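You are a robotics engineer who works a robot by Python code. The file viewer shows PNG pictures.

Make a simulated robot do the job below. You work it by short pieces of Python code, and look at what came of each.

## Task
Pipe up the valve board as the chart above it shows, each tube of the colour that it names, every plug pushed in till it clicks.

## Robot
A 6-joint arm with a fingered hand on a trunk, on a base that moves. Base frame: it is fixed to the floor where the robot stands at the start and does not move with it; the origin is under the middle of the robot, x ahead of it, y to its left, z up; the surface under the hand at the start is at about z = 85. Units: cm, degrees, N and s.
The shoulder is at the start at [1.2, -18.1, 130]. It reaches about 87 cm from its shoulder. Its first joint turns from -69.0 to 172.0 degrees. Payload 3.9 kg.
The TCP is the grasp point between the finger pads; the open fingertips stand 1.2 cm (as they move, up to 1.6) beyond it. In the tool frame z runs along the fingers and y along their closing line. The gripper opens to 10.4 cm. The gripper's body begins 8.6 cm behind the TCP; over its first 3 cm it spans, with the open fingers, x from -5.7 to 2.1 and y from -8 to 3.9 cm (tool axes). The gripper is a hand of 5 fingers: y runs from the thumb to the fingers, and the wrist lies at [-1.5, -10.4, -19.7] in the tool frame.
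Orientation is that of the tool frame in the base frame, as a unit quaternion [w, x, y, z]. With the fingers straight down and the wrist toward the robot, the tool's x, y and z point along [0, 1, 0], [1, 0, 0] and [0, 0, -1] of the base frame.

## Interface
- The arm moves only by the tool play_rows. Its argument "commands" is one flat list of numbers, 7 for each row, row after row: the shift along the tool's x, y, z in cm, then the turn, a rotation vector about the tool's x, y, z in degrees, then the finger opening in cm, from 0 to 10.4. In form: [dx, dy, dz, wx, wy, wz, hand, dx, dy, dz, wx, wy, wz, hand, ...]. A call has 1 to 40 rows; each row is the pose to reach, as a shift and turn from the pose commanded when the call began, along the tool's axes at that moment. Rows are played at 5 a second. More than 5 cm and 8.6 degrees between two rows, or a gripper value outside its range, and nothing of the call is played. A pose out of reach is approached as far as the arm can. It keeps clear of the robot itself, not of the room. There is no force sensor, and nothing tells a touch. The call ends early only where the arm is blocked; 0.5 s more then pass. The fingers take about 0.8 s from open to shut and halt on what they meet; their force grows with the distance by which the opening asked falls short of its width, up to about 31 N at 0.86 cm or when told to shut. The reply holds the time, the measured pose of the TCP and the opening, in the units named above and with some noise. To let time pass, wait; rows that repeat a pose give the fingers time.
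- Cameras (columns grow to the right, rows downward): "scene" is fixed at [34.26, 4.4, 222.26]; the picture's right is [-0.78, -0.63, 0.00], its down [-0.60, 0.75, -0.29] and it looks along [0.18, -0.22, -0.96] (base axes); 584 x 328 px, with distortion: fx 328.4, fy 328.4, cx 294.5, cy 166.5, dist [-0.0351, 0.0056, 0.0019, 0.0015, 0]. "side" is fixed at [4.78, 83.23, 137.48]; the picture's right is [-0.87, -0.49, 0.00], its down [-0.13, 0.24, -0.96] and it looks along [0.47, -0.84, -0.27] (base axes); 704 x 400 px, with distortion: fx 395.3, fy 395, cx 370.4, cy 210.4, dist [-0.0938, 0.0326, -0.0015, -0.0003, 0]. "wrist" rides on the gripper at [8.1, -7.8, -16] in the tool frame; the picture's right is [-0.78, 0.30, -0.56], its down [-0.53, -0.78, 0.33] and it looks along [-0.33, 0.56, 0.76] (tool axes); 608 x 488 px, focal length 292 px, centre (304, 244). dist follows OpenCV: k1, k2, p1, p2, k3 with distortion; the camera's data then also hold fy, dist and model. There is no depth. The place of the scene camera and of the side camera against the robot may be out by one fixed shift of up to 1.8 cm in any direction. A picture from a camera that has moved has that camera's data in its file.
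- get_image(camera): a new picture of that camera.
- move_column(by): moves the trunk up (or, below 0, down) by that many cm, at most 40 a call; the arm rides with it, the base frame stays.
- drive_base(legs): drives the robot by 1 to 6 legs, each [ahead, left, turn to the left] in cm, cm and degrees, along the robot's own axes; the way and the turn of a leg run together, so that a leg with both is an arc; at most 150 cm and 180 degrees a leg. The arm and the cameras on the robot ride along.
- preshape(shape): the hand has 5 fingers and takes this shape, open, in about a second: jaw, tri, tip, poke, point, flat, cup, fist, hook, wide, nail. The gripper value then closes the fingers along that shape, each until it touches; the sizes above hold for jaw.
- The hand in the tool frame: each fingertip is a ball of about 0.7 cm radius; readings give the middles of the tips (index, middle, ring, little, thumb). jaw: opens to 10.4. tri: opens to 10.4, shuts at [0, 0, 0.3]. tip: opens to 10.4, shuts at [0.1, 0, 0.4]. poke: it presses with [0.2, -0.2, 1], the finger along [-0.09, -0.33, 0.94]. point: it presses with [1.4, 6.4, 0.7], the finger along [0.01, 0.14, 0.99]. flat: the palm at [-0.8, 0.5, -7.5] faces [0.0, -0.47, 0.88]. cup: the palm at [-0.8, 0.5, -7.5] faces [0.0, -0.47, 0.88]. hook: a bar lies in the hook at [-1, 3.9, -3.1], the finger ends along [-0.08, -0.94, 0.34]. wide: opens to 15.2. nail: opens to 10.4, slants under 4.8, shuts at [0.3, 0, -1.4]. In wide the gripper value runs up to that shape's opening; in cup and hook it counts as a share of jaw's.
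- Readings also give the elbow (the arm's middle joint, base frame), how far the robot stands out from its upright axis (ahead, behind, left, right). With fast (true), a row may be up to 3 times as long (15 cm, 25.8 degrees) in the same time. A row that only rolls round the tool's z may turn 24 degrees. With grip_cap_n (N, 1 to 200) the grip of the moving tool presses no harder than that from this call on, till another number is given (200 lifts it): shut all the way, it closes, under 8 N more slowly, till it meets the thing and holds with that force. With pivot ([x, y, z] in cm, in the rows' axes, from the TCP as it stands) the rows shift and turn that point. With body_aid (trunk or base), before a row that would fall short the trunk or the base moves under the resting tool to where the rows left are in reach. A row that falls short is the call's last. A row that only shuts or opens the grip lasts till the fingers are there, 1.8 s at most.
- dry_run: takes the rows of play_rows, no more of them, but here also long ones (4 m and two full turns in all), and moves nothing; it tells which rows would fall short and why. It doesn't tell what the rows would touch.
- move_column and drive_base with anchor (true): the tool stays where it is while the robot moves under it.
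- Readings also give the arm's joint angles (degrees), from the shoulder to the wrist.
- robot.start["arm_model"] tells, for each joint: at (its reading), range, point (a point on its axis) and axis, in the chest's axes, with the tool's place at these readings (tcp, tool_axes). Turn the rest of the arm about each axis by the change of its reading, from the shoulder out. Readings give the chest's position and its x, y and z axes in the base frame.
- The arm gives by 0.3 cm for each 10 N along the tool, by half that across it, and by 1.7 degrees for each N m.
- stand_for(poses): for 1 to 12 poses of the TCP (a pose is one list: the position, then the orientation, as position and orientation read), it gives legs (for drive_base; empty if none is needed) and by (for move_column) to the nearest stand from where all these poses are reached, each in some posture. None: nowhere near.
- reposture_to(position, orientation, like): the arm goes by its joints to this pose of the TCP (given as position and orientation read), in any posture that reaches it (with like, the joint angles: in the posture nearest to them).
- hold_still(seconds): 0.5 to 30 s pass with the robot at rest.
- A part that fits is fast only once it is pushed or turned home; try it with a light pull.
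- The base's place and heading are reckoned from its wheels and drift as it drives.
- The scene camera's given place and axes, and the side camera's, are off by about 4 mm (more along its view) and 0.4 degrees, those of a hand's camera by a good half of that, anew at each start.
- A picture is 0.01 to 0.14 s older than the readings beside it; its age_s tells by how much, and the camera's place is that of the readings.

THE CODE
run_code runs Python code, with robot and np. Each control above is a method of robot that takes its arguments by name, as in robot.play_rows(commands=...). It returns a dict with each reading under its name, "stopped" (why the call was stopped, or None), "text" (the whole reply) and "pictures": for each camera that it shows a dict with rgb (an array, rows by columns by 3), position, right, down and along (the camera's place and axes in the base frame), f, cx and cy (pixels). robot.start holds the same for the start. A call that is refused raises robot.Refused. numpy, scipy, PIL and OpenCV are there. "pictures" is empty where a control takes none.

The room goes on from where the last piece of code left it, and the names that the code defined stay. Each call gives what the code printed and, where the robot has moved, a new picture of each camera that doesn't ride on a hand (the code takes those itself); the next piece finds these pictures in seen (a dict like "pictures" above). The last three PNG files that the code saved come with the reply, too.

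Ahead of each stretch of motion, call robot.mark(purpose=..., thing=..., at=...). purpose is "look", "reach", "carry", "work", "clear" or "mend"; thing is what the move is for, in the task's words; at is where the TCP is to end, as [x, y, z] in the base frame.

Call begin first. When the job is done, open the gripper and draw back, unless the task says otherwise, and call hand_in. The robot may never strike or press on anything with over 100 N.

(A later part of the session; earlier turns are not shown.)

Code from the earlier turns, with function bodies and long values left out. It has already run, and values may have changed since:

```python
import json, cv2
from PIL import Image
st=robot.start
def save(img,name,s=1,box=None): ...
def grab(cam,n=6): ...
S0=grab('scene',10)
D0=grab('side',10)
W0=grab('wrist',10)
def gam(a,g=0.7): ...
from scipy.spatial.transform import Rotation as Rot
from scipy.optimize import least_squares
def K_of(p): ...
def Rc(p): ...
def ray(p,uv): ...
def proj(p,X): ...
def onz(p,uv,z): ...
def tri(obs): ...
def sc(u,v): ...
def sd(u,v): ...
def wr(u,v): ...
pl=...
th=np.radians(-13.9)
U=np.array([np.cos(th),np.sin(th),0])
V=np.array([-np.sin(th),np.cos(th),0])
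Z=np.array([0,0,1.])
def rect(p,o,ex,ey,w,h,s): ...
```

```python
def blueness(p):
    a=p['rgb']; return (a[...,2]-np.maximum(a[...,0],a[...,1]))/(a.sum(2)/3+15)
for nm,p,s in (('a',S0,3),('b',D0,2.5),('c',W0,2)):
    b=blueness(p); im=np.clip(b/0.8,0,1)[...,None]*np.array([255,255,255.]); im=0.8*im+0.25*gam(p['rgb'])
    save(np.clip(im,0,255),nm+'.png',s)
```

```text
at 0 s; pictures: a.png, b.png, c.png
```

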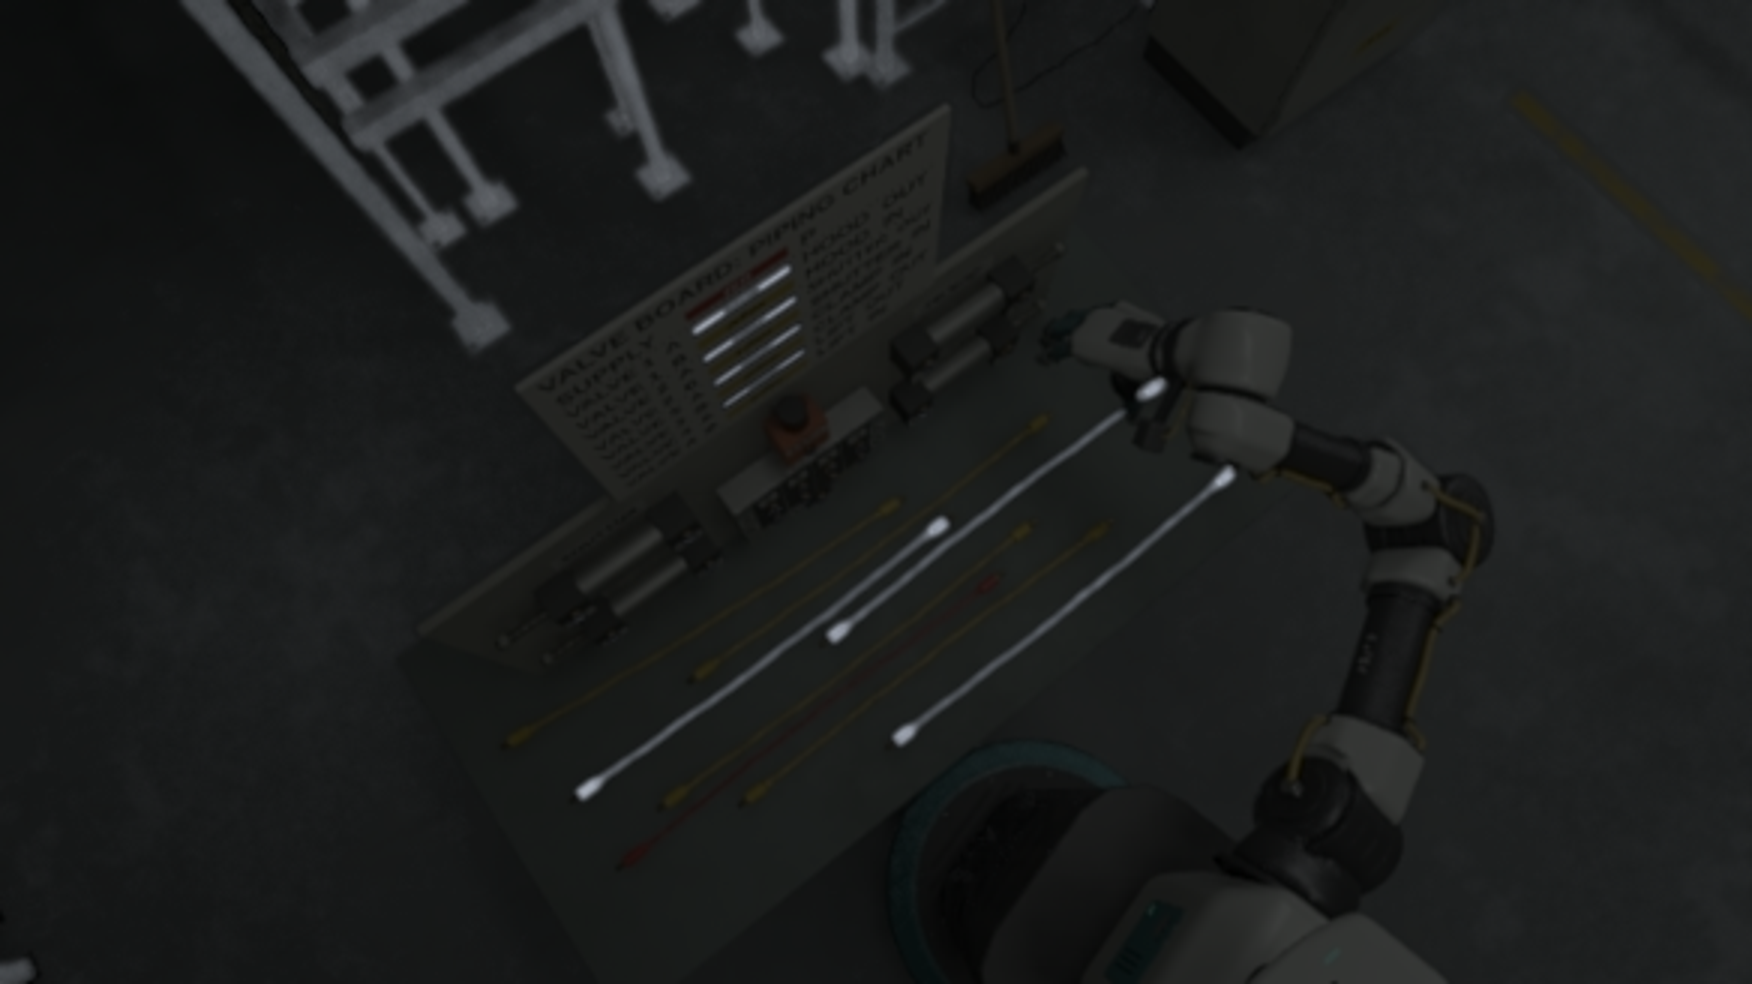

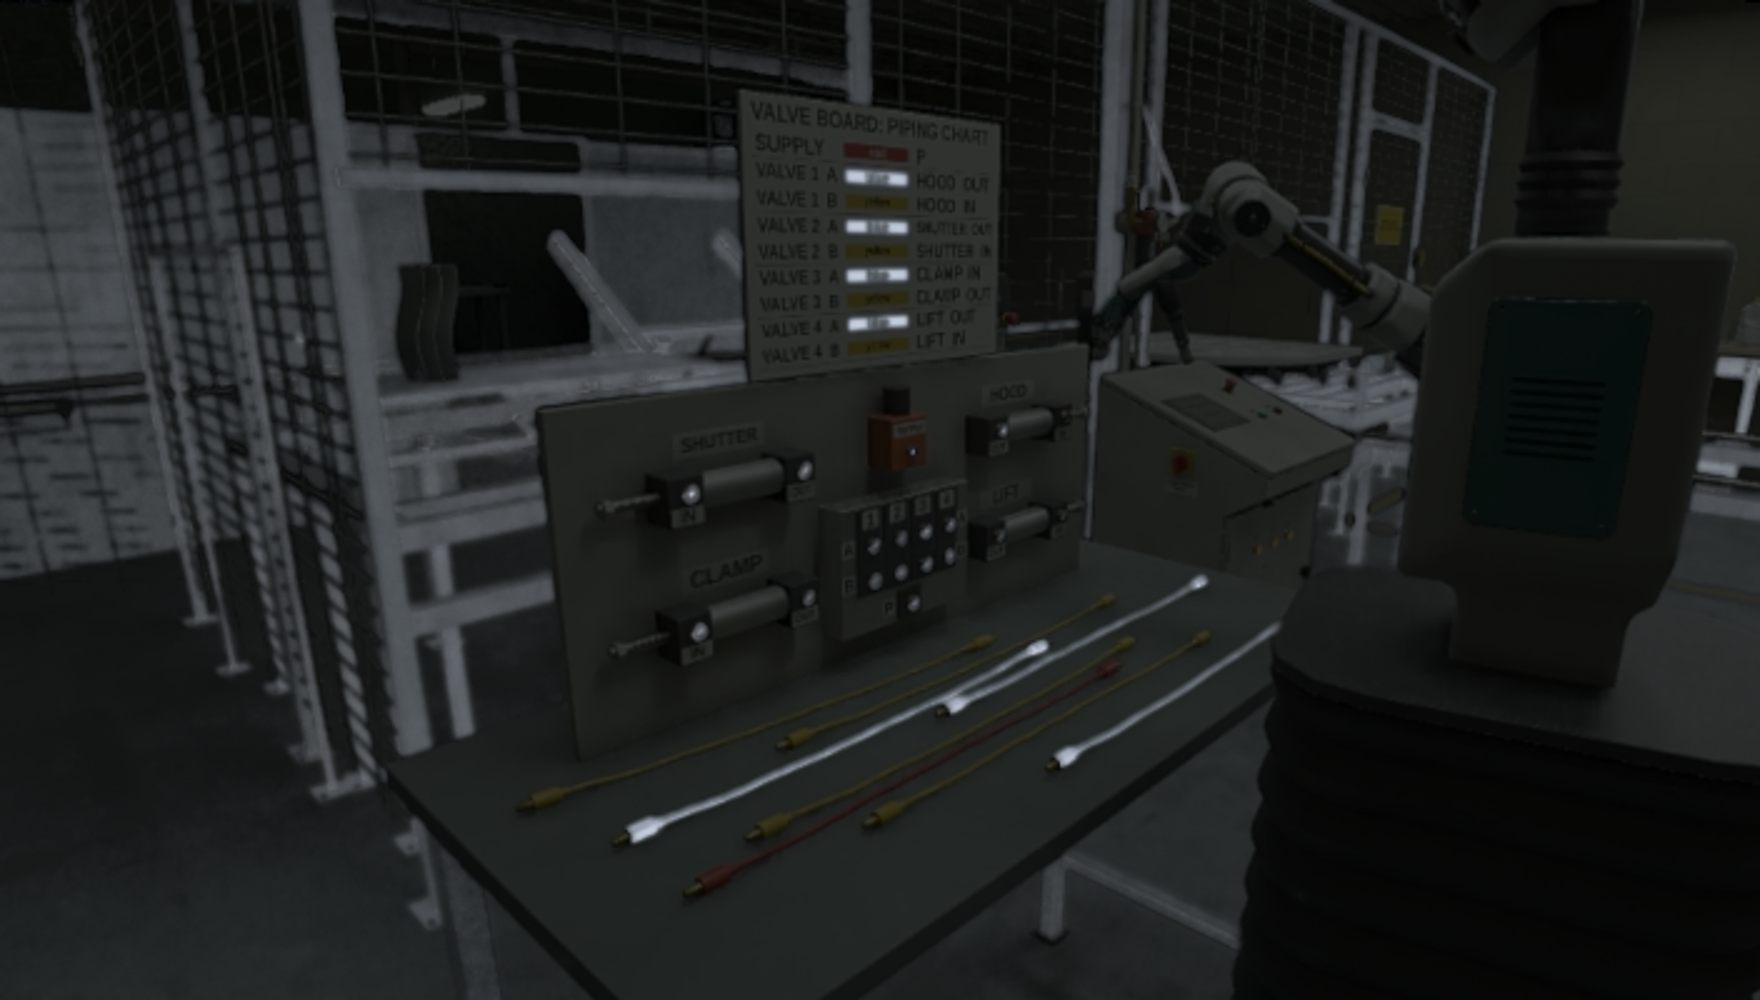

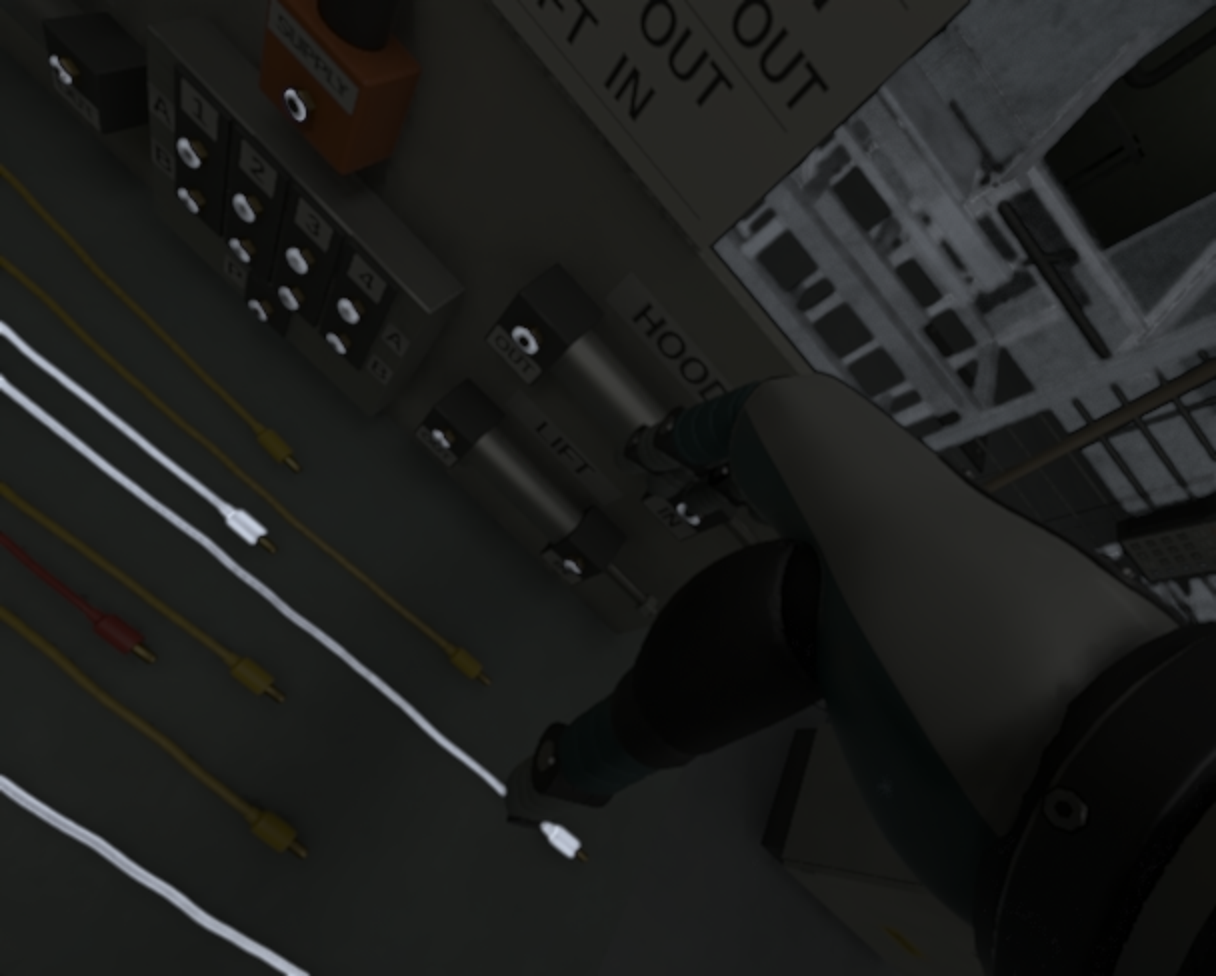

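```python
def zoom(p,box,s,name,g=0.7,marks=None,grid=10):
    x0,y0,x1,y1=[int(b) for b in box]
    a=gam(p['rgb'],g).astype(np.uint8)
    M=np.array([[s,0,-(x0-.5)*s-.5],[0,s,-(y0-.5)*s-.5]],float)
    im=cv2.warpAffine(a,M,(int((x1-x0)*s),int((y1-y0)*s)),flags=cv2.INTER_CUBIC)
    f=lambda u,v:(int(round((u-x0+.5)*s-.5)),int(round((v-y0+.5)*s-.5)))
    if grid:
        for x in range((x0//grid+1)*grid,x1,grid):
            X=f(x,0)[0]; cv2.line(im,(X,0),(X,8),(255,255,0),1); cv2.putText(im,str(x),(X-12,22),0,0.4,(255,255,0),1)
        for y in range((y0//grid+1)*grid,y1,grid):
            Y=f(0,y)[1]; cv2.line(im,(0,Y),(8,Y),(255,255,0),1); cv2.putText(im,str(y),(10,Y+4),0,0.4,(255,255,0),1)
    if marks is not None:
        for m in marks:
            if np.all(np.abs(m[:2])<5000): cv2.circle(im,f(m[0],m[1]),2,(255,0,255),-1)
    if name: Image.fromarray(im).save(name)
    return im
zoom(W0,(10,10,290,240),5,'a.png');zoom(D0,(255,150,445,270),8,'b.png');zoom(W0,(30,290,180,440),8,'c.png');
```

```text
at 0 s; pictures: a.png, b.png, c.png
```

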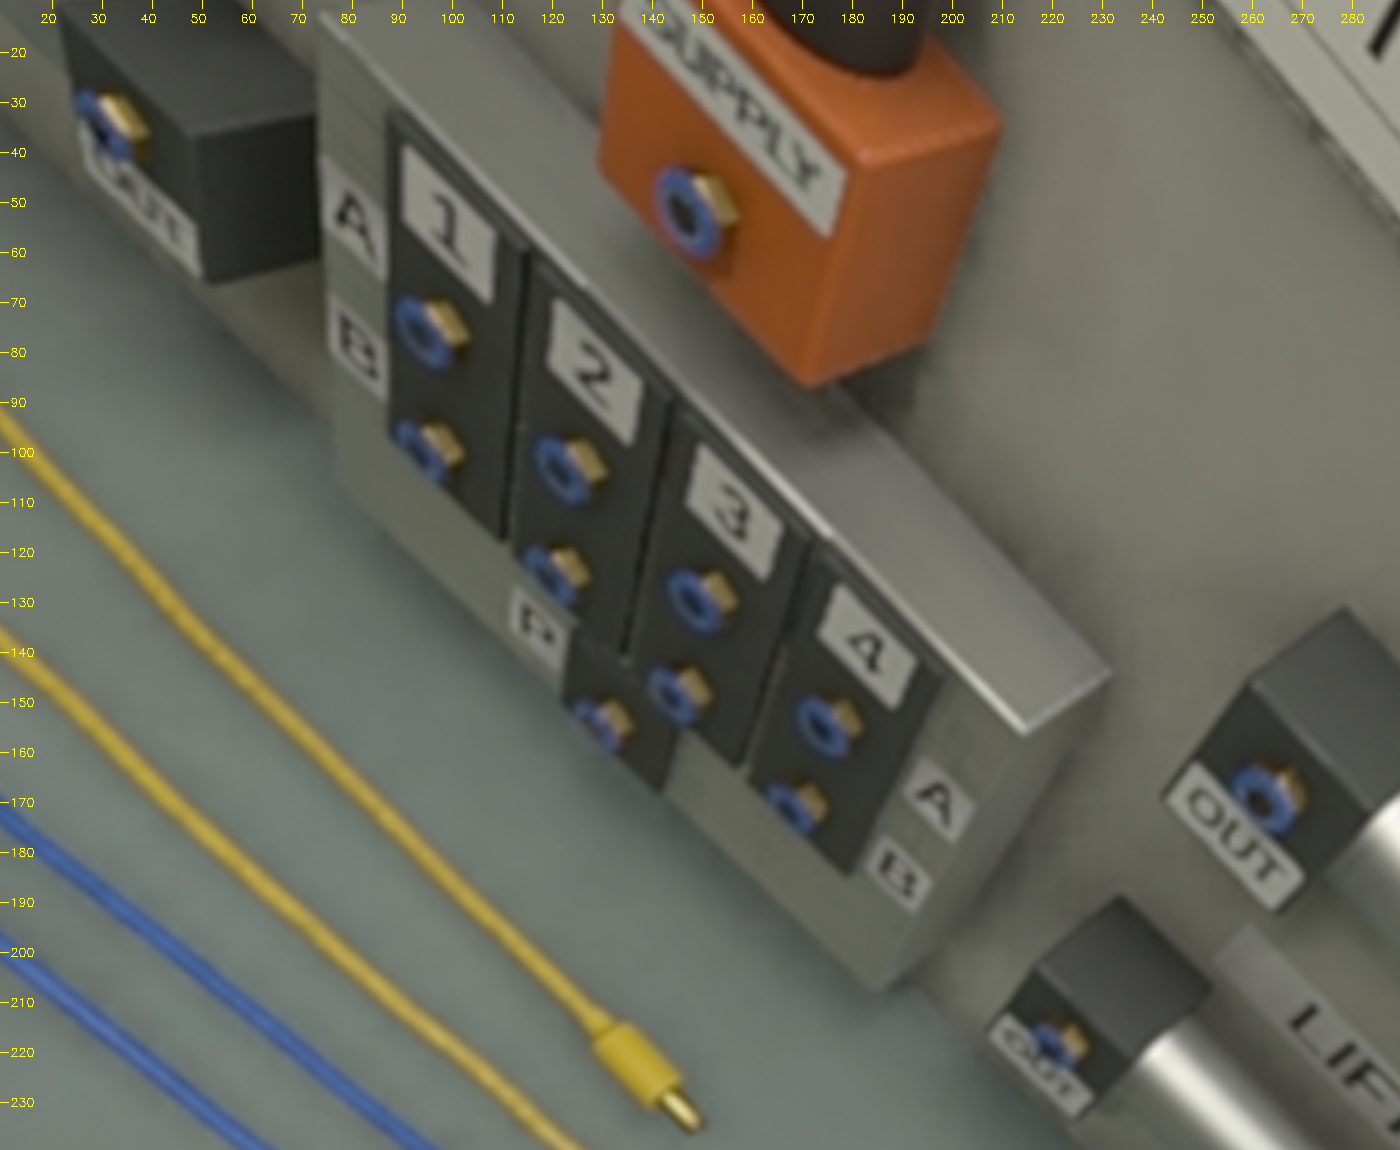

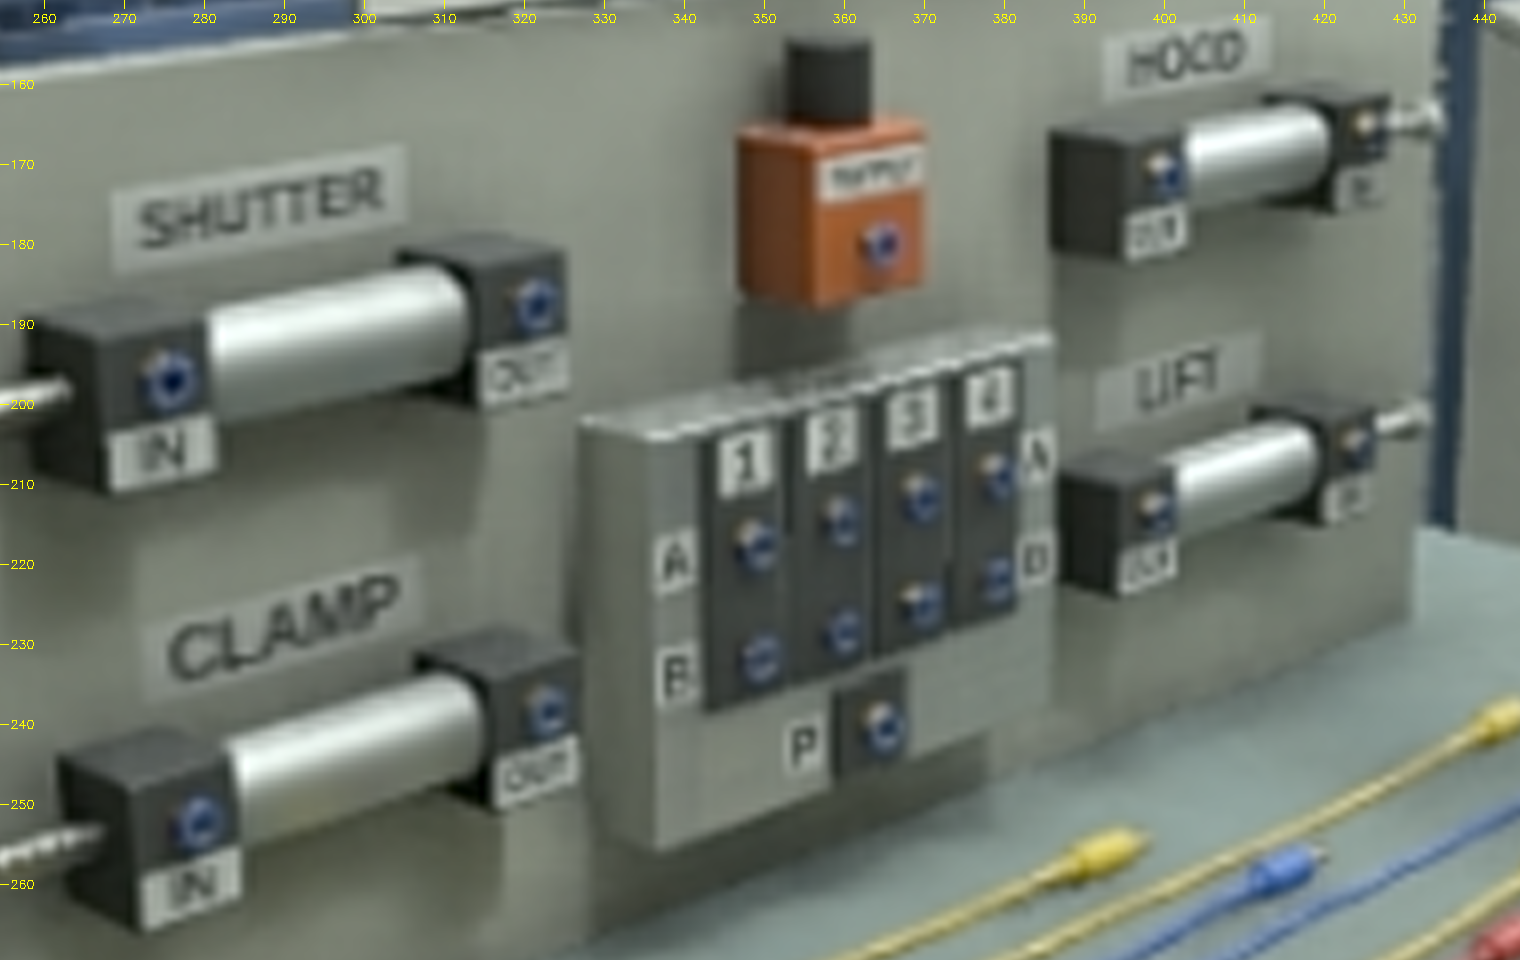

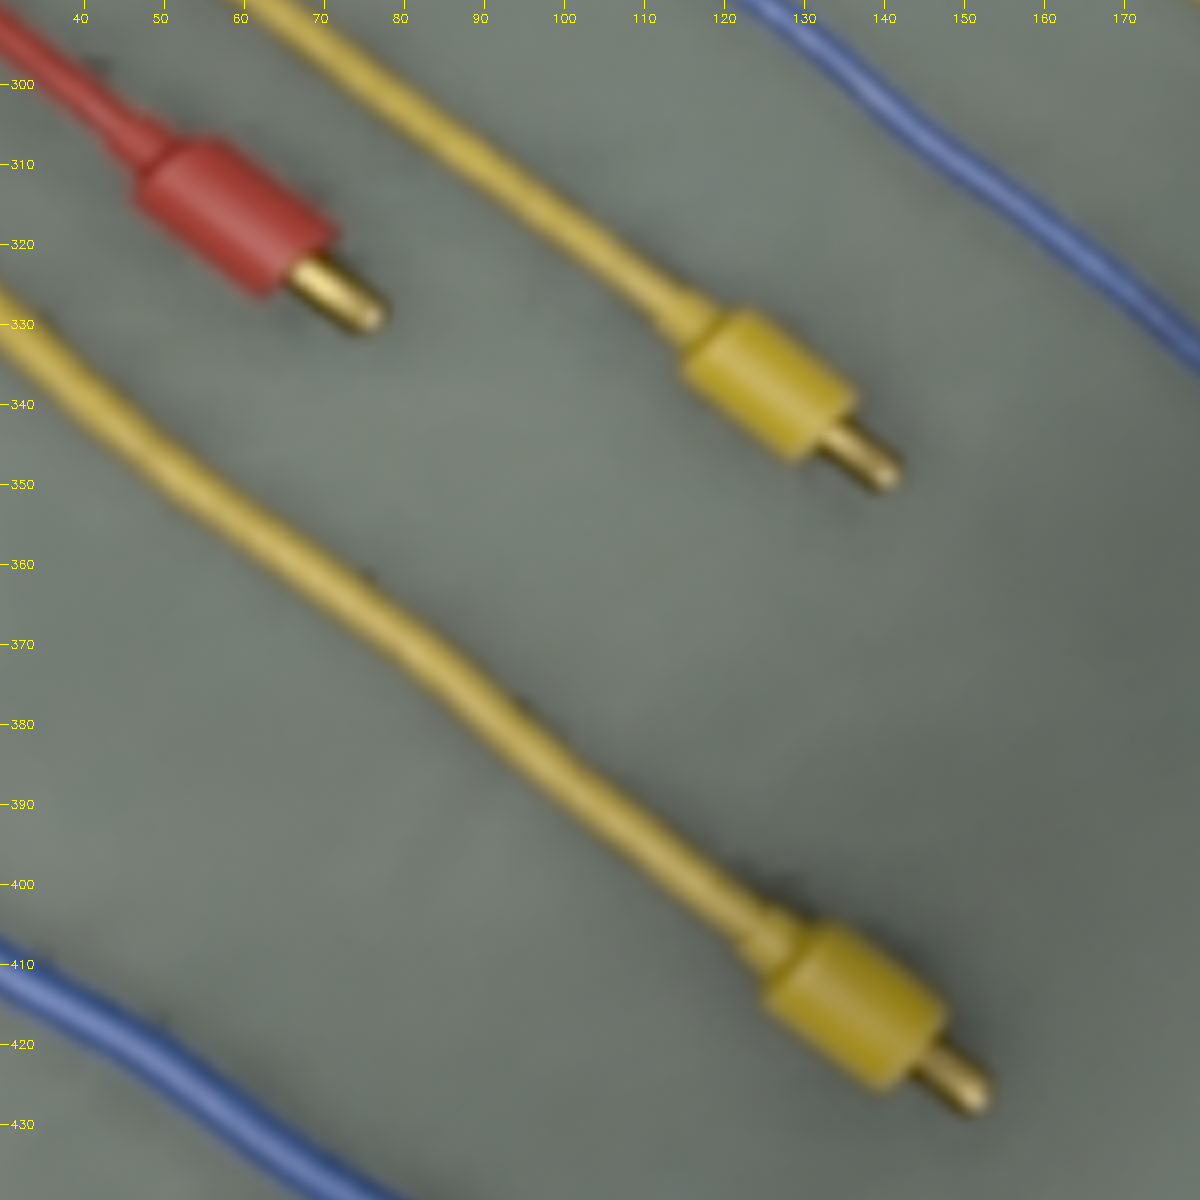

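```python
def za(X,Y,x0,y0,s): return ((X+.5)/s-.5+x0,(Y+.5)/s-.5+y0)
wa=lambda X,Y: za(X,Y,10,10,5); db=lambda X,Y: za(X,Y,255,150,8)
obs0={ # side, wrist, scene
'SUP':(db(885,245),wa(684,213),None),'1A':(db(762,548),wa(423,334),None),'2A':(db(846,523),wa(562,471),None),'3A':(db(925,500),wa(695,600),None),'4A':(db(1001,479),wa(823,727),None),
'1B':(db(764,659),wa(421,454),None),'2B':(db(847,633),wa(550,576),None),'3B':(db(926,607),wa(673,697),None),'4B':(db(1000,582),wa(790,811),None),'P':(db(887,729),wa(598,727),None),
'CLO':(db(550,711),wa(103,127),None),'HOO':(db(1167,177),wa(1262,801),None),'LIO':(db(1160,510),wa(1052,1048),None),
'LII':(db(1359,444),wr(570,567),None),'HOI':(db(1371,127),wr(686,513),None),
'supTR':(db(928,124),wa(860,163),sc(829,433)),'mbTR':(db(1052,338),wa(1025,730),sc(886,411)),'mbTL':(db(655,437),None,sc(732,513)),
'brdTL':(((541+.5)/2.5-.5,(409+.5)/2.5-.5),None,sc(423,635)),'brdTR':(((1088+.5)/2.5-.5,(345+.5)/2.5-.5),None,sc(1088,174)),
}
for k,(a,b,c) in pl.items():
    if b is not None: obs0[k]=(b,c,a)
def adj(p,x):
    q=dict(p); R=Rc(p)@Rot.from_rotvec(np.radians(x[3:6])).as_matrix().T
    q['position']=np.array(p['position'])+x[:3]; q['right'],q['down'],q['along']=R; return q
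names=list(obs0)
X0=np.array([tri([(p,u) for p,u in zip((D0,W0,S0),obs0[k]) if u is not None])[0] for k in names])
def res(x):
    sh=x[:3]; cd=adj(D0,x[3:9]+np.r_[sh,0,0,0]); cw=adj(W0,x[9:15]); cs=adj(S0,x[15:21]+np.r_[sh,0,0,0]); X=x[21:].reshape(-1,3)
    r=[sh/1.0,x[3:6]/.4,x[6:9]/.3,x[9:12]/.2,x[12:15]/.2,x[15:18]/.4,x[18:21]/.3]
    for k,P in zip(names,X):
        for p,u,sg in zip((cd,cw,cs),obs0[k],(.4,.5,.5)):
            if u is not None: r.append((proj(p,P)[0]-u)/sg)
    return np.concatenate(r)
sol=least_squares(res,np.r_[np.zeros(21),X0.ravel()],loss='soft_l1')
x=sol.x; print(x[:21].reshape(-1,3), np.sqrt(np.mean(sol.fun**2)))
cD=x[3:9]+np.r_[x[:3],0,0,0]; cS=x[15:21]+np.r_[x[:3],0,0,0]
B=np.array([U,V,Z])
for k,P in zip(names,x[21:].reshape(-1,3)): print(k,P,B@P)
PT=dict(zip(names,x[21:].reshape(-1,3)))
```

```text
[[-0.54 -0.47 -0.31]
 [-0.04  0.03 -0.03]
 [ 0.11 -0.01 -0.17]
 [ 0.02  0.02  0.01]
 [-0.14 -0.05  0.02]
 [-0.03 -0.1  -0.01]
 [ 0.13  0.19  0.04]] 0.7298565142389454
SUP [ 64.06 -20.7  112.64] [ 67.16  -4.71 112.64]
1A [ 65.67 -14.06 101.98] [ 67.13   2.12 101.98]
2A [ 64.62 -18.51 101.97] [ 67.17  -2.44 101.97]
3A [ 63.61 -22.92 101.96] [ 67.25  -6.97 101.96]
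4A [ 62.57 -27.4  101.88] [ 67.32 -11.57 101.88]
1B [ 65.65 -14.07  97.52] [67.1   2.11 97.52]
2B [ 64.65 -18.49  97.49] [67.19 -2.42 97.49]
3B [ 63.57 -22.97  97.43] [67.22 -7.03 97.43]
4B [ 62.51 -27.4   97.4 ] [ 67.26 -11.58  97.4 ]
P [ 64.12 -20.78  92.78] [67.23 -4.77 92.78]
CLO [68.21 -3.8  98.14] [67.13 12.69 98.14]
HOO [ 60.1  -37.67 112.98] [ 67.39 -22.13 112.98]
LIO [ 60.02 -37.65  98.21] [ 67.3  -22.13  98.21]
LII [ 56.38 -52.02  98.25] [ 67.23 -36.95  98.25]
HOI [ 56.28 -51.86 113.27] [ 67.09 -36.82 113.27]
supTR [ 63.91 -23.89 116.83] [ 67.78  -7.84 116.83]
mbTR [ 62.6  -32.05 106.9 ] [ 68.47 -16.07 106.9 ]
mbTL [ 67.94 -10.25 106.96] [ 68.42   6.37 106.96]
brdTL [ 79.8   21.49 122.73] [ 72.3   40.03 122.73]
brdTR [ 58.52 -65.67 122.16] [ 72.59 -49.69 122.16]
Y1L [76.03 29.18 86.74] [66.79 46.58 86.74]
Y1R [ 57.5  -26.89  86.38] [ 62.28 -12.29  86.38]
Y2L [62.64  6.79 86.49] [59.18 21.64 86.49]
Y2R [ 48.61 -50.82  86.27] [ 59.39 -37.65  86.27]
B1L [64.39 28.21 86.56] [55.72 42.85 86.56]
B1R [ 50.36 -29.22  86.23] [ 55.9  -16.27  86.23]
B2L [51.97 -8.54 86.41] [52.5   4.19 86.41]
B2R [ 38.61 -66.51  85.87] [ 53.45 -55.29  85.87]
Y3L [54.71 21.65 86.46] [47.9  34.16 86.46]
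Y3R [ 40.75 -36.04  86.19] [ 48.21 -25.19  86.19]
RL [53.93 30.37 86.55] [45.06 42.44 86.55]
RR [ 39.77 -27.15  86.26] [ 45.12 -16.8   86.26]
Y4L [46.54 14.73 86.68] [41.64 25.48 86.68]
Y4R [ 32.26 -43.11  86.08] [ 41.68 -34.1   86.08]
B3L [36.21 -3.24 86.51] [35.93  5.56 86.51]
at 0 s; pictures: none, as the robot has not moved
```

```python
save(gam(rect(adj(W0,x[9:15]),52*U-12*V+86.25*Z,-V,-U,28,14,50)),'c.png')
robot.mark(purpose='reach',thing='plug of the first tube',at=[40,-27,87])
r=robot.preshape(shape='tip'); print(r['text'])
W=grab('wrist',3); D=grab('side',5); S=grab('scene',5)
save(gam(W['rgb']),'a.png',2)
i1=zoom(D,(420,55,530,165),7,None); i2=zoom(S,(335,75,445,185),7,None)
save(np.hstack([i1,i2]),'b.png')
```

```text
clock: 0.9
position: [42.85, -42.5, 123.53]
orientation: [-0.001, 0.707, 0.707, 0.001]
grip_width: 10.3
shape: tip
fingertips: [[0.06, 5.77, 0.35], [-0.93, -0.34, -4.21], [-2.5, -0.86, -4.95], [-3.62, -0.88, -5.49], [0.08, -5.89, 0.19]]
joint angles: [29.8, 78.8, 0.0, 120.2, 76.3, -89.0, 29.5]
elbow: [7.04, -50.69, 126.31]
trunk travel left (down, up): [-40.3, 5.5]
robot x, y, heading: [-0.13, -0.25, -0.1]
stands out: [49.6, 28.4, 28.4, 58.4]
chest position: [-2.82, -0.53, 129.99]
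chest axes: [[1.0, 0.0, -0.0092], [0.0, 1.0, 0.004], [0.0092, -0.004, 0.9999]]
at 1 s; pictures: scene, side, c.png, a.png, b.png
```

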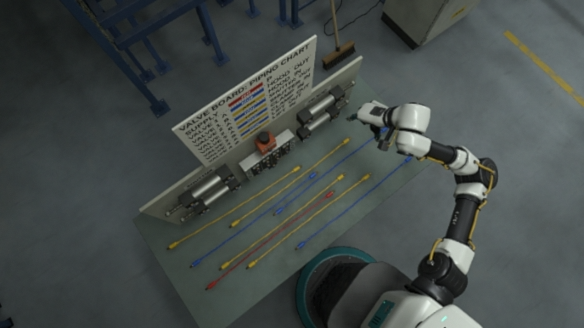

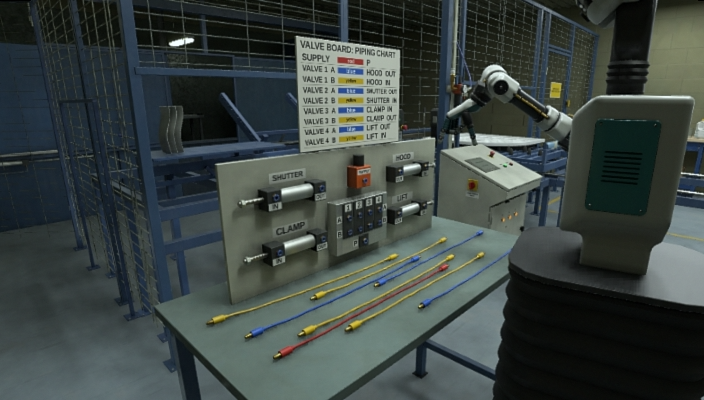

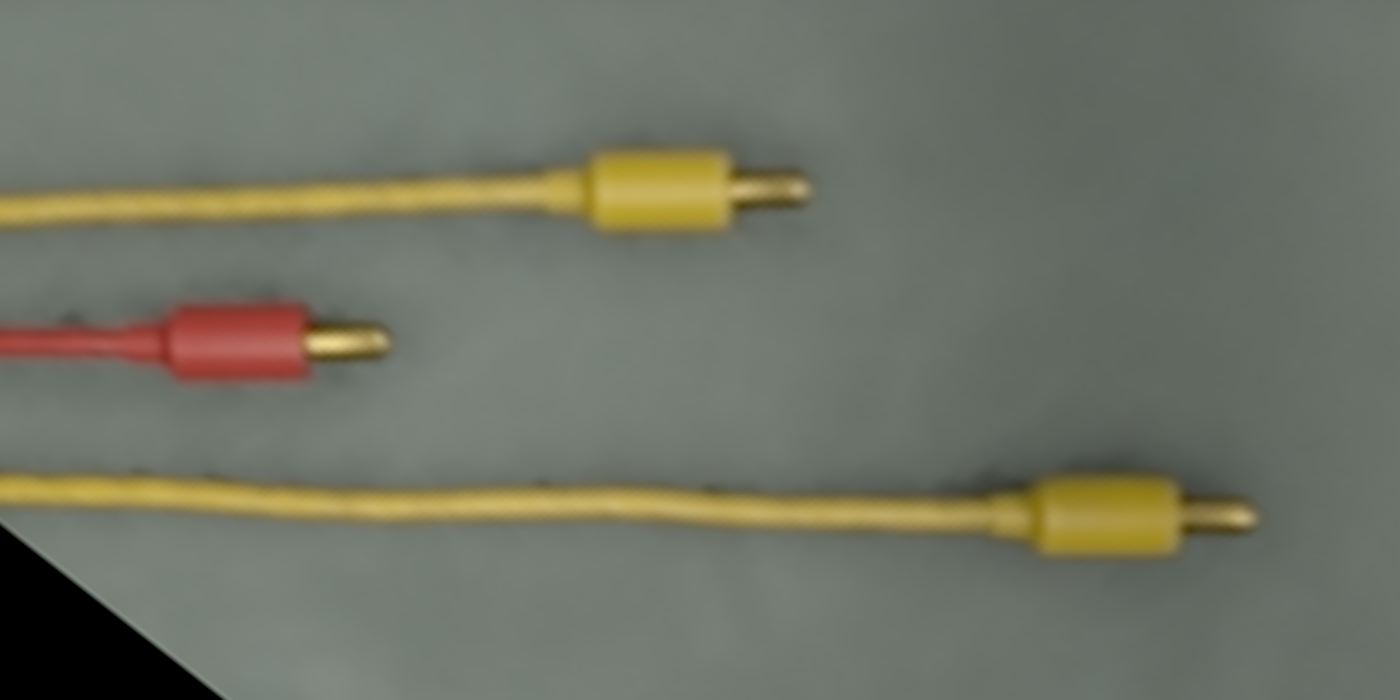

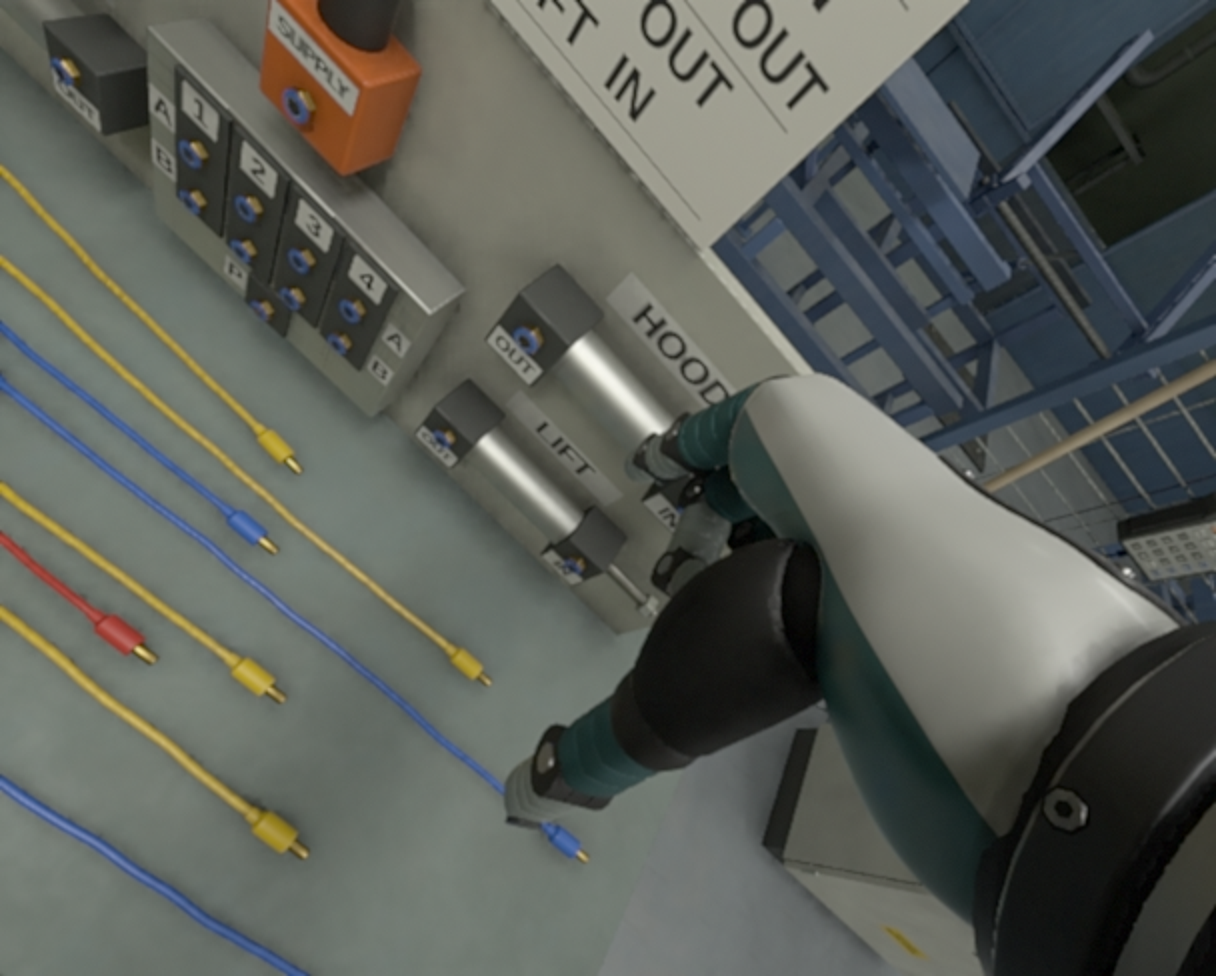

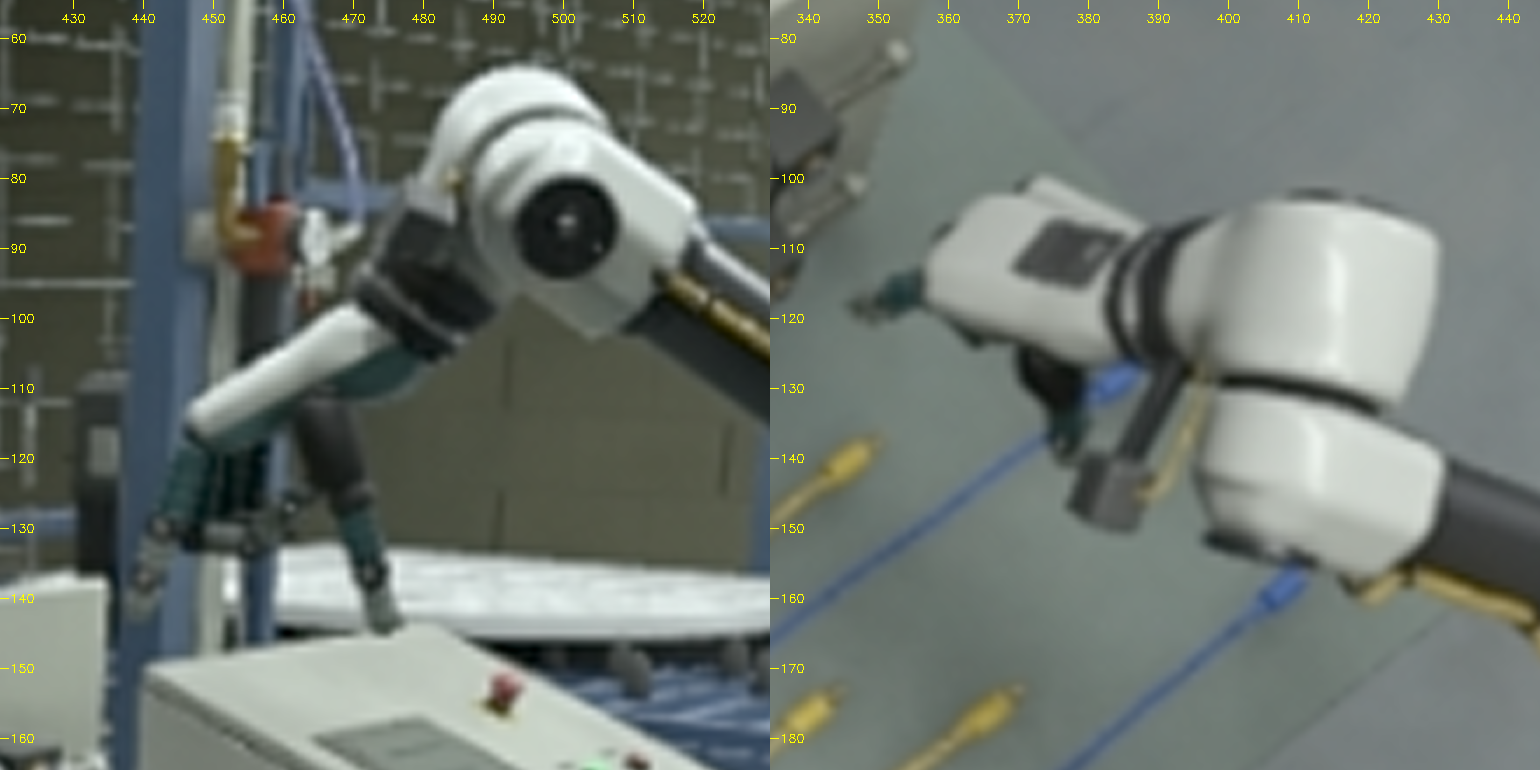

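```python
AM=st['arm_model']; q0=np.array(AM['at']); RNG=np.array(AM['range']); JP=np.array(AM['point']); JA=np.array(AM['axis'],float)
for i in range(7):
    if np.linalg.norm(JA[i])>0: JA[i]/=np.linalg.norm(JA[i])
def orth(M):
    u,s,vt=np.linalg.svd(np.array(M,float)); return u@vt
TR0=orth(np.array(AM['tool_axes']).T); TP0=np.array(AM['tcp'])
IDX=[0,1,3,4,5,6]
def rod(a,t):
    K=np.array([[0,-a[2],a[1]],[a[2],0,-a[0]],[-a[1],a[0],0]]); return np.eye(3)+np.sin(t)*K+(1-np.cos(t))*K@K
def fk(q,ch):
    R=ch[1].copy(); t=ch[0].copy(); pts=[];axs=[]
    for i in IDX:
        pts.append(R@JP[i]+t); axs.append(R@JA[i])
        Ri=rod(JA[i],np.radians(q[i]-q0[i])); t=t+R@(JP[i]-Ri@JP[i]); R=R@Ri
    return R@TP0+t,R@TR0,np.array(pts),np.array(axs)
def chest(r): return (np.array(r['chest position'],float),orth(np.array(r['chest axes']).T))
def q2R(q): return Rot.from_quat([q[1],q[2],q[3],q[0]]).as_matrix()
def R2q(R):
    a=Rot.from_matrix(R).as_quat(); return [float(a[3]),float(a[0]),float(a[1]),float(a[2])]
def ik(p,R,ch,qs,lim=True,it=60):
    q=np.array(qs,float).copy()
    for k in range(it):
        pp,RR,pts,axs=fk(q,ch)
        e=np.r_[p-pp,20*Rot.from_matrix(R@RR.T).as_rotvec()]
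        if np.linalg.norm(e)<0.01: break
        J=np.vstack([np.cross(axs,pp-pts).T,20*axs.T])
        dq=np.degrees(J.T@np.linalg.solve(J@J.T+0.5*np.eye(6),e)); m=np.abs(dq).max()
        if m>20: dq*=20/m
        q[IDX]+=dq
        if lim: q=np.clip(q,RNG[:,0],RNG[:,1])
    return q,np.linalg.norm(e)
CH=chest(r)
print(fk(np.array(r['joint angles']),CH))
rng=np.random.default_rng(0)
def allik(p,R,ch,n=14):
    out=[]
    for k in range(n):
        qs=np.array([rng.uniform(-20,90),rng.uniform(0,90),0,rng.uniform(30,120),rng.uniform(-150,150),rng.uniform(-100,100),rng.uniform(-160,160)])
        q,e=ik(p,R,ch,qs)
        if e<0.05 and not any(np.abs(q-o).max()<3 for o in out): out.append(q)
    return out
def toolR(d,a=35,roll=0,sgn=1):
    # d: pin direction (world). sgn=+1: pin on the index side. roll>0 swings the hand to the right of the pin
    d=np.array(d,float); d/=np.linalg.norm(d); dn=-Z-d*(d@-Z); dn/=np.linalg.norm(dn)
    dn=rod(d,np.radians(roll))@dn
    c,s=np.cos(np.radians(a)),np.sin(np.radians(a))
    z=c*dn+s*d; xx=sgn*(c*d-s*dn); return np.array([xx,np.cross(z,xx),z]).T
def Wp(u,v,z): return u*U+v*V+z*Z
print(B@toolR(U,35,45)@np.array([-1.5,-10.4,-19.7]))
for nm,p,d,roll in [('P',Wp(65,-4.7,92.8),U,0),('P',Wp(65,-4.7,92.8),U,45),('SHI',Wp(65,27.5,113),U,45),('SHI',Wp(65,27.5,113),U,80),('CLI',Wp(65,27.5,98),U,60),('HOI',Wp(65,-37,113),U,0),('LII',Wp(65,-37,98),U,0),
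   ('RL',Wp(45,42.4,86.3),V,0),('RR',Wp(45,-16.8,86.3),-V,0),('Y4R',Wp(41.7,-34,86.3),-V,0),('B3L',Wp(36,5.5,86.3),V,0),('back',Wp(40,-10,86.3),-U,0)]:
    for dz in (0,-15):
        ch=(CH[0]+[0,0,dz],CH[1])
        print(nm,roll,dz,[list(np.round(q[IDX]).astype(int).tolist()) for q in allik(p,toolR(d,35,roll),ch)])
```

```text
(array([ 42.71, -42.14, 123.73]), array([[ 0.,  1., -0.],
       [ 1., -0., -0.],
       [-0., -0., -1.]]), array([[  1.14, -11.17, 130.06],
       [  1.14, -18.14, 130.06],
       [  6.9 , -50.6 , 125.91],
       [ 15.29, -48.36, 131.13],
       [ 32.27, -43.56, 143.46],
       [ 35.58, -43.58, 139.06]]), array([[ 0.  , -1.  , -0.  ],
       [-0.87,  0.  , -0.49],
       [-0.48, -0.19,  0.86],
       [ 0.71,  0.49,  0.51],
       [ 0.39, -0.87,  0.3 ],
       [ 0.6 , -0.  , -0.8 ]]))
[-12.53  -3.45  18.16]
P 0 0 [[36, -17, 55, -62, -80, 129], [34, -9, 77, 127, 88, -70]]
P 0 -15 [[44, -19, 69, -62, -94, 112], [42, -11, 91, 124, 103, -87]]
P 45 0 [[29, -5, 82, -10, -84, 128]]
P 45 -15 [[42, -6, 92, -11, -106, 125]]
SHI 45 0 []
SHI 45 -15 []
SHI 80 0 []
SHI 80 -15 []
CLI 60 0 []
CLI 60 -15 []
HOI 0 0 [[38, 26, 90, -19, -100, 97], [-41, 145, 82, -95, 47, -27]]
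HOI 0 -15 [[61, 24, 84, -24, -109, 82], [-25, 146, 77, -82, 57, -50], [-23, 144, 102, 81, -59, 158]]
LII 0 0 [[24, 23, 82, -21, -82, 109], [-64, 141, 96, 48, -48, -159]]
LII 0 -15 [[38, 26, 90, -19, -100, 97]]
RL 0 0 []
RL 0 -15 []
RR 0 0 []
RR 0 -15 []
Y4R 0 0 []
Y4R 0 -15 []
B3L 0 0 [[-19, 2, 118, -157, 54, -159]]
B3L 0 -15 [[-6, 3, 140, -160, 86, -145]]
back 0 0 [[23, 22, 61, -117, 111, 112]]
back 0 -15 [[-60, 147, 95, 18, 60, 77]]
at 1 s; pictures: none, as the robot has not moved
```

```python
def rodb(a,t):
    K=np.array([[0,-a[2],a[1]],[a[2],0,-a[0]],[-a[1],a[0],0]]); return np.eye(3)+np.sin(t)[:,None,None]*K+(1-np.cos(t))[:,None,None]*(K@K)
def fkb(Q):
    n=len(Q); R=np.tile(np.eye(3),(n,1,1)); t=np.zeros((n,3)); pts=[];axs=[]
    for j,i in enumerate(IDX):
        pts.append(R@JP[i]+t); axs.append(R@JA[i]); Ri=rodb(JA[i],np.radians(Q[:,j]-q0[i]))
        t=t+np.einsum('nij,nj->ni',R,JP[i]-Ri@JP[i]); R=R@Ri
    return R@TP0+t,R@TR0,np.stack(pts,1),np.stack(axs,1)
LO,HI=RNG[IDX,0],RNG[IDX,1]
def ikb(P,R,Q,it=40,m=0):
    Q=Q.copy()
    for k in range(it):
        pp,RR,pts,axs=fkb(Q)
        e=np.c_[P-pp,20*Rot.from_matrix(R@RR.transpose(0,2,1)).as_rotvec()]
        J=np.concatenate([np.cross(axs,pp[:,None]-pts),20*axs],2).transpose(0,2,1)
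        dq=np.degrees(np.einsum('nji,nj->ni',J,np.linalg.solve(J@J.transpose(0,2,1)+1*np.eye(6),e[...,None])[...,0]))
        dq*=np.minimum(1,25/(np.abs(dq).max(1)+1e-9))[:,None]; Q=np.clip(Q+dq,LO+m,HI-m)
    return Q,np.linalg.norm(e,axis=1)
def dirv(yaw): return np.cos(np.radians(yaw))*U+np.sin(np.radians(yaw))*V
import time
def reachmap(R,z,dz=0,seeds=([20,20,90,-30,-80,100],[10,30,90,40,-60,20],[10,30,90,-60,-80,160],[10,30,90,0,-80,-150],[10,30,90,60,-80,-60])):
    xs=np.arange(80,9,-5); ys=np.arange(40,-81,-5); G=np.array([[a,b,z-130-dz] for a in xs for b in ys],float)+[2.8,0.5,0]
    ok=np.zeros(len(G),int); best=np.zeros((len(G),6))
    for j,s in enumerate(seeds):
        Q,e=ikb(G,np.tile(R,(len(G),1,1)),np.tile(np.array(s,float),(len(G),1)),m=2)
        g=(e<0.1)&(ok==0); ok[g]=np.where(Q[g,4]<0,1,2); best[g]=Q[g]
    return xs,ys,ok.reshape(len(xs),-1),best
t=time.time()
for grp in ([90,45,0],[-45,-90,-135],[180,135]):
    ms=[reachmap(toolR([np.cos(np.radians(y)),np.sin(np.radians(y)),0],32),86.3) for y in grp]
    print('pin yaw in robot frame',grp,'cols y=40..-80')
    for i,xx in enumerate(ms[0][0]): print(xx,'   '.join(''.join('.#+'[c] for c in m[2][i]) for m in ms))
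print(time.time()-t)
```

```text
pin yaw in robot frame [90, 45, 0] cols y=40..-80
80 .........................   .........................   .........................
75 .........................   .........................   .........................
70 .........................   ........#########........   ..............#..........
65 .......########..........   .........#########.......   ..........#########......
60 .......#########.........   ..........##########.....   ...........##########....
55 ........##########.......   ...........##########....   ............##########...
50 .........##########......   ...........###########...   ............###########..
45 .........##########......   ...........###########...   .............###########.
40 .........###########.....   ............###########..   .............###########.
35 ..........###########....   ............#######.+##..   .............############
30 ..........#####+++###....   ............####.....++..   ..............######..###
25 ..........####.....+#....   ............###.......+#.   ..............####.....##
20 ........+..##.......+....   ............##........+#.   ..............###........
15 ........+...........+....   .......................#.   ..............##.........
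10 ....................+....   .........................   .........................
pin yaw in robot frame [-45, -90, -135] cols y=40..-80
80 .........................   .........................   .........................
75 .........................   .........................   .........................
70 .........................   .........................   .........................
65 .........................   .........................   .........................
60 .........................   .........................   .........................
55 ............########.....   .........................   .........................
50 ............##########...   .........................   .........................
45 .............##########..   .........................   .........................
40 .............###########.   .........................   .........................
35 ..............###########   ....................##...   .........................
30 ..............###########   .....................##..   .........................
25 ..............###########   ......................##.   .........................
20 ...............####.....#   .......................#.   .....................#...
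15 ...............###.#.....   .....................#..#   .........................
10 ...............###.......   ...................##.#.#   ......................#..
pin yaw in robot frame [180, 135] cols y=40..-80
80 .........................   .........................
75 .........................   .........................
70 .........................   .........................
65 .........................   .........................
60 .........................   .........................
55 .........................   ......#######............
50 .........................   ....++#########..........
45 .......###...#...........   ....+++##########........
40 .........................   .....+++##########.......
35 .........................   ......++##########.......
30 .........................   ......++###########......
25 .........................   ......+++###########.....
20 .............####........   .......++###########.....
15 ............#######......   .......++#####....+#.....
10 ............########.....   .......+++.#.......+#....
3.6366477012634277
at 1 s; pictures: none, as the robot has not moved
```

```python
def show(grp,a,sgn,z,dz,roll=0):
    ms=[reachmap(toolR([np.cos(np.radians(y)),np.sin(np.radians(y)),0],a,roll,sgn),z,dz,seeds=([20,20,90,-30,-80,100],[10,30,90,40,-60,20],[10,30,90,-60,-80,160],[10,30,90,0,-80,-150],[10,30,90,60,-80,-60],[10,30,90,20,-80,-100])) for y in grp]
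    print('sgn',sgn,'z',z,'dz',dz,'roll',roll,'yaw',grp)
    for i,xx in enumerate(ms[0][0]):
        if xx>=25: print(xx,' '.join(''.join('.#+'[c] for c in m[2][i]) for m in ms))
show([90,45,0,-90,-135],38,-1,86.3,0)
show([90,45,0,-90,-135],38,-1,86.3,-15)
show([135,90,45,0,-45],32,1,86.3,-15)
show([0,-20,-45],38,-1,98,-10)
show([0,-20,-45],32,1,98,-10,45)
```

```text
sgn -1 z 86.3 dz 0 roll 0 yaw [90, 45, 0, -90, -135]
80 ......................... ......................... ......................... ......................... .........................
75 ......................... ......................... ......................... ......................... .........................
70 ......................... ......................... ........####............. ......................... .........................
65 ......................... ......................... ......+++++++++.......... ..........#########...... .........................
60 ......................... ........##............... .....+++++++++++#........ ...........##########.... .........................
55 ......................... ......########........... ......++++++++++++....... ............##########... ...........########......
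50 ......................... .......#########......... ......+++++++++++++...... ............###########.. ............#########....
45 ......................... .......##########........ .......++++++++++++#..... .............###########. ............###########..
40 ......................... ........#########........ .......+++++++++++++..... .............############ .............###########.
35 ......................... .........#########....... .......++++++++++++++.... ..............########### .............###########.
30 ......................... .........##########...... ........++++++++...##.... ..............########### ..............###########
25 ......................... .........#########....... ........++++++......#.... ..............#####....#+ ..............###########
sgn -1 z 86.3 dz -15 roll 0 yaw [90, 45, 0, -90, -135]
80 ......................... ......................... ......................... ......................... .........................
75 ......................... ......................... ........####............. ......................... .........................
70 ......................... ......................... .......########.......... ...........########...... .........................
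65 ......................... ........##............... ........#########........ ............#########.... .........................
60 ......................... ......######............. .........#########....... ............##########... ...........########......
55 ......................... .......#................. .........########++...... .............##########.. ............#########....
50 ......................... ......................... .........######+++++..... .............###########. .............##########..
45 ......................... ...........#####......... ..........####+++++++.... ..............########### .............###########.
40 ......................... ...........######........ ..........###+.....++#... ..............#####.....# ..............###########
35 ......................... ..........########....... ........+..#+........#... ..............###........ ..............###########
30 ......................... ...........##.....#...... ..........+..........+... ......................... ..............###..#....#
25 ......................... ......................... ......................#.. ......................... ...............#.........
sgn 1 z 86.3 dz -15 roll 0 yaw [135, 90, 45, 0, -45]
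80 ......................... ......................... ......................... ......................... .........................
75 ......................... ......................... .........########........ .............##.......... .........................
70 ......................... .......########.......... ..........#########...... ...........########...... .........................
65 ......................... ........#########........ ..........##########..... ............#########.... .........................
60 .....+#######............ ........##########....... ...........##########.... ............##########... ............########.....
55 ....++#########.......... .........##########...... ...........###########... .............###########. ............##########...
50 .....++##########........ .........###########..... ............###########.. .............###########. ..............#########..
45 .....++++#########....... ..........###########.... ............####.....##.. ..............########### ..................######.
40 ......++..###+####....... ..........####.....##.... ............###.......+#. ..............####......# ....................#####
35 ......+...#########...... ...........##.......##... .......................#. ..............###........ ..............#.....#####
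30 ..........#+##...###..... .....................#... ......................... ......................... ..............#..........
25 ...........+.......#..... ......................... ........................# ......................... .........................
sgn -1 z 98 dz -10 roll 0 yaw [0, -20, -45]
80 ......................... ......................... ............#............
75 .......######............ ........########......... .........########........
70 .......#########......... .........#########....... ..........#########......
65 ........#########........ .........##########...... ...........##########....
60 .........##########...... ..........##########..... ...........###########...
55 .........########++#..... ..........###########.... ............###########..
50 ..........#####+++++#.... ...........#####+++++#... ............######+.#++..
45 ...........##++++++++.... ...........####.....++... ............####......+#.
40 ........+...........+#... .........+............+.. .......................#.
35 .....................+... ......................+.. ........................#
30 ......................... .......................#. ........................+
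25 ......................#.. .......................#. .........................
sgn 1 z 98 dz -10 roll 45 yaw [0, -20, -45]
80 ......................... ......................... .........................
75 ........#######.......... .........#######......... ............####.........
70 .........########........ ..........########....... ..........#########......
65 .........##########...... ..........##########..... ...........#########.....
60 ..........##########..... ...........##########.... ............##########...
55 ..............#######.... ...........#...#######... ............#....######..
50 ...............#######... ................#######.. .................#######.
45 ..............##....###.. ...............#.....##.. ......................##.
40 ......................#.. .......................#. ........................#
35 ......................... ......................... .........................
30 .......................#. ........................# .........................
25 ......................... ......................... .........................
at 1 s; pictures: none, as the robot has not moved
```

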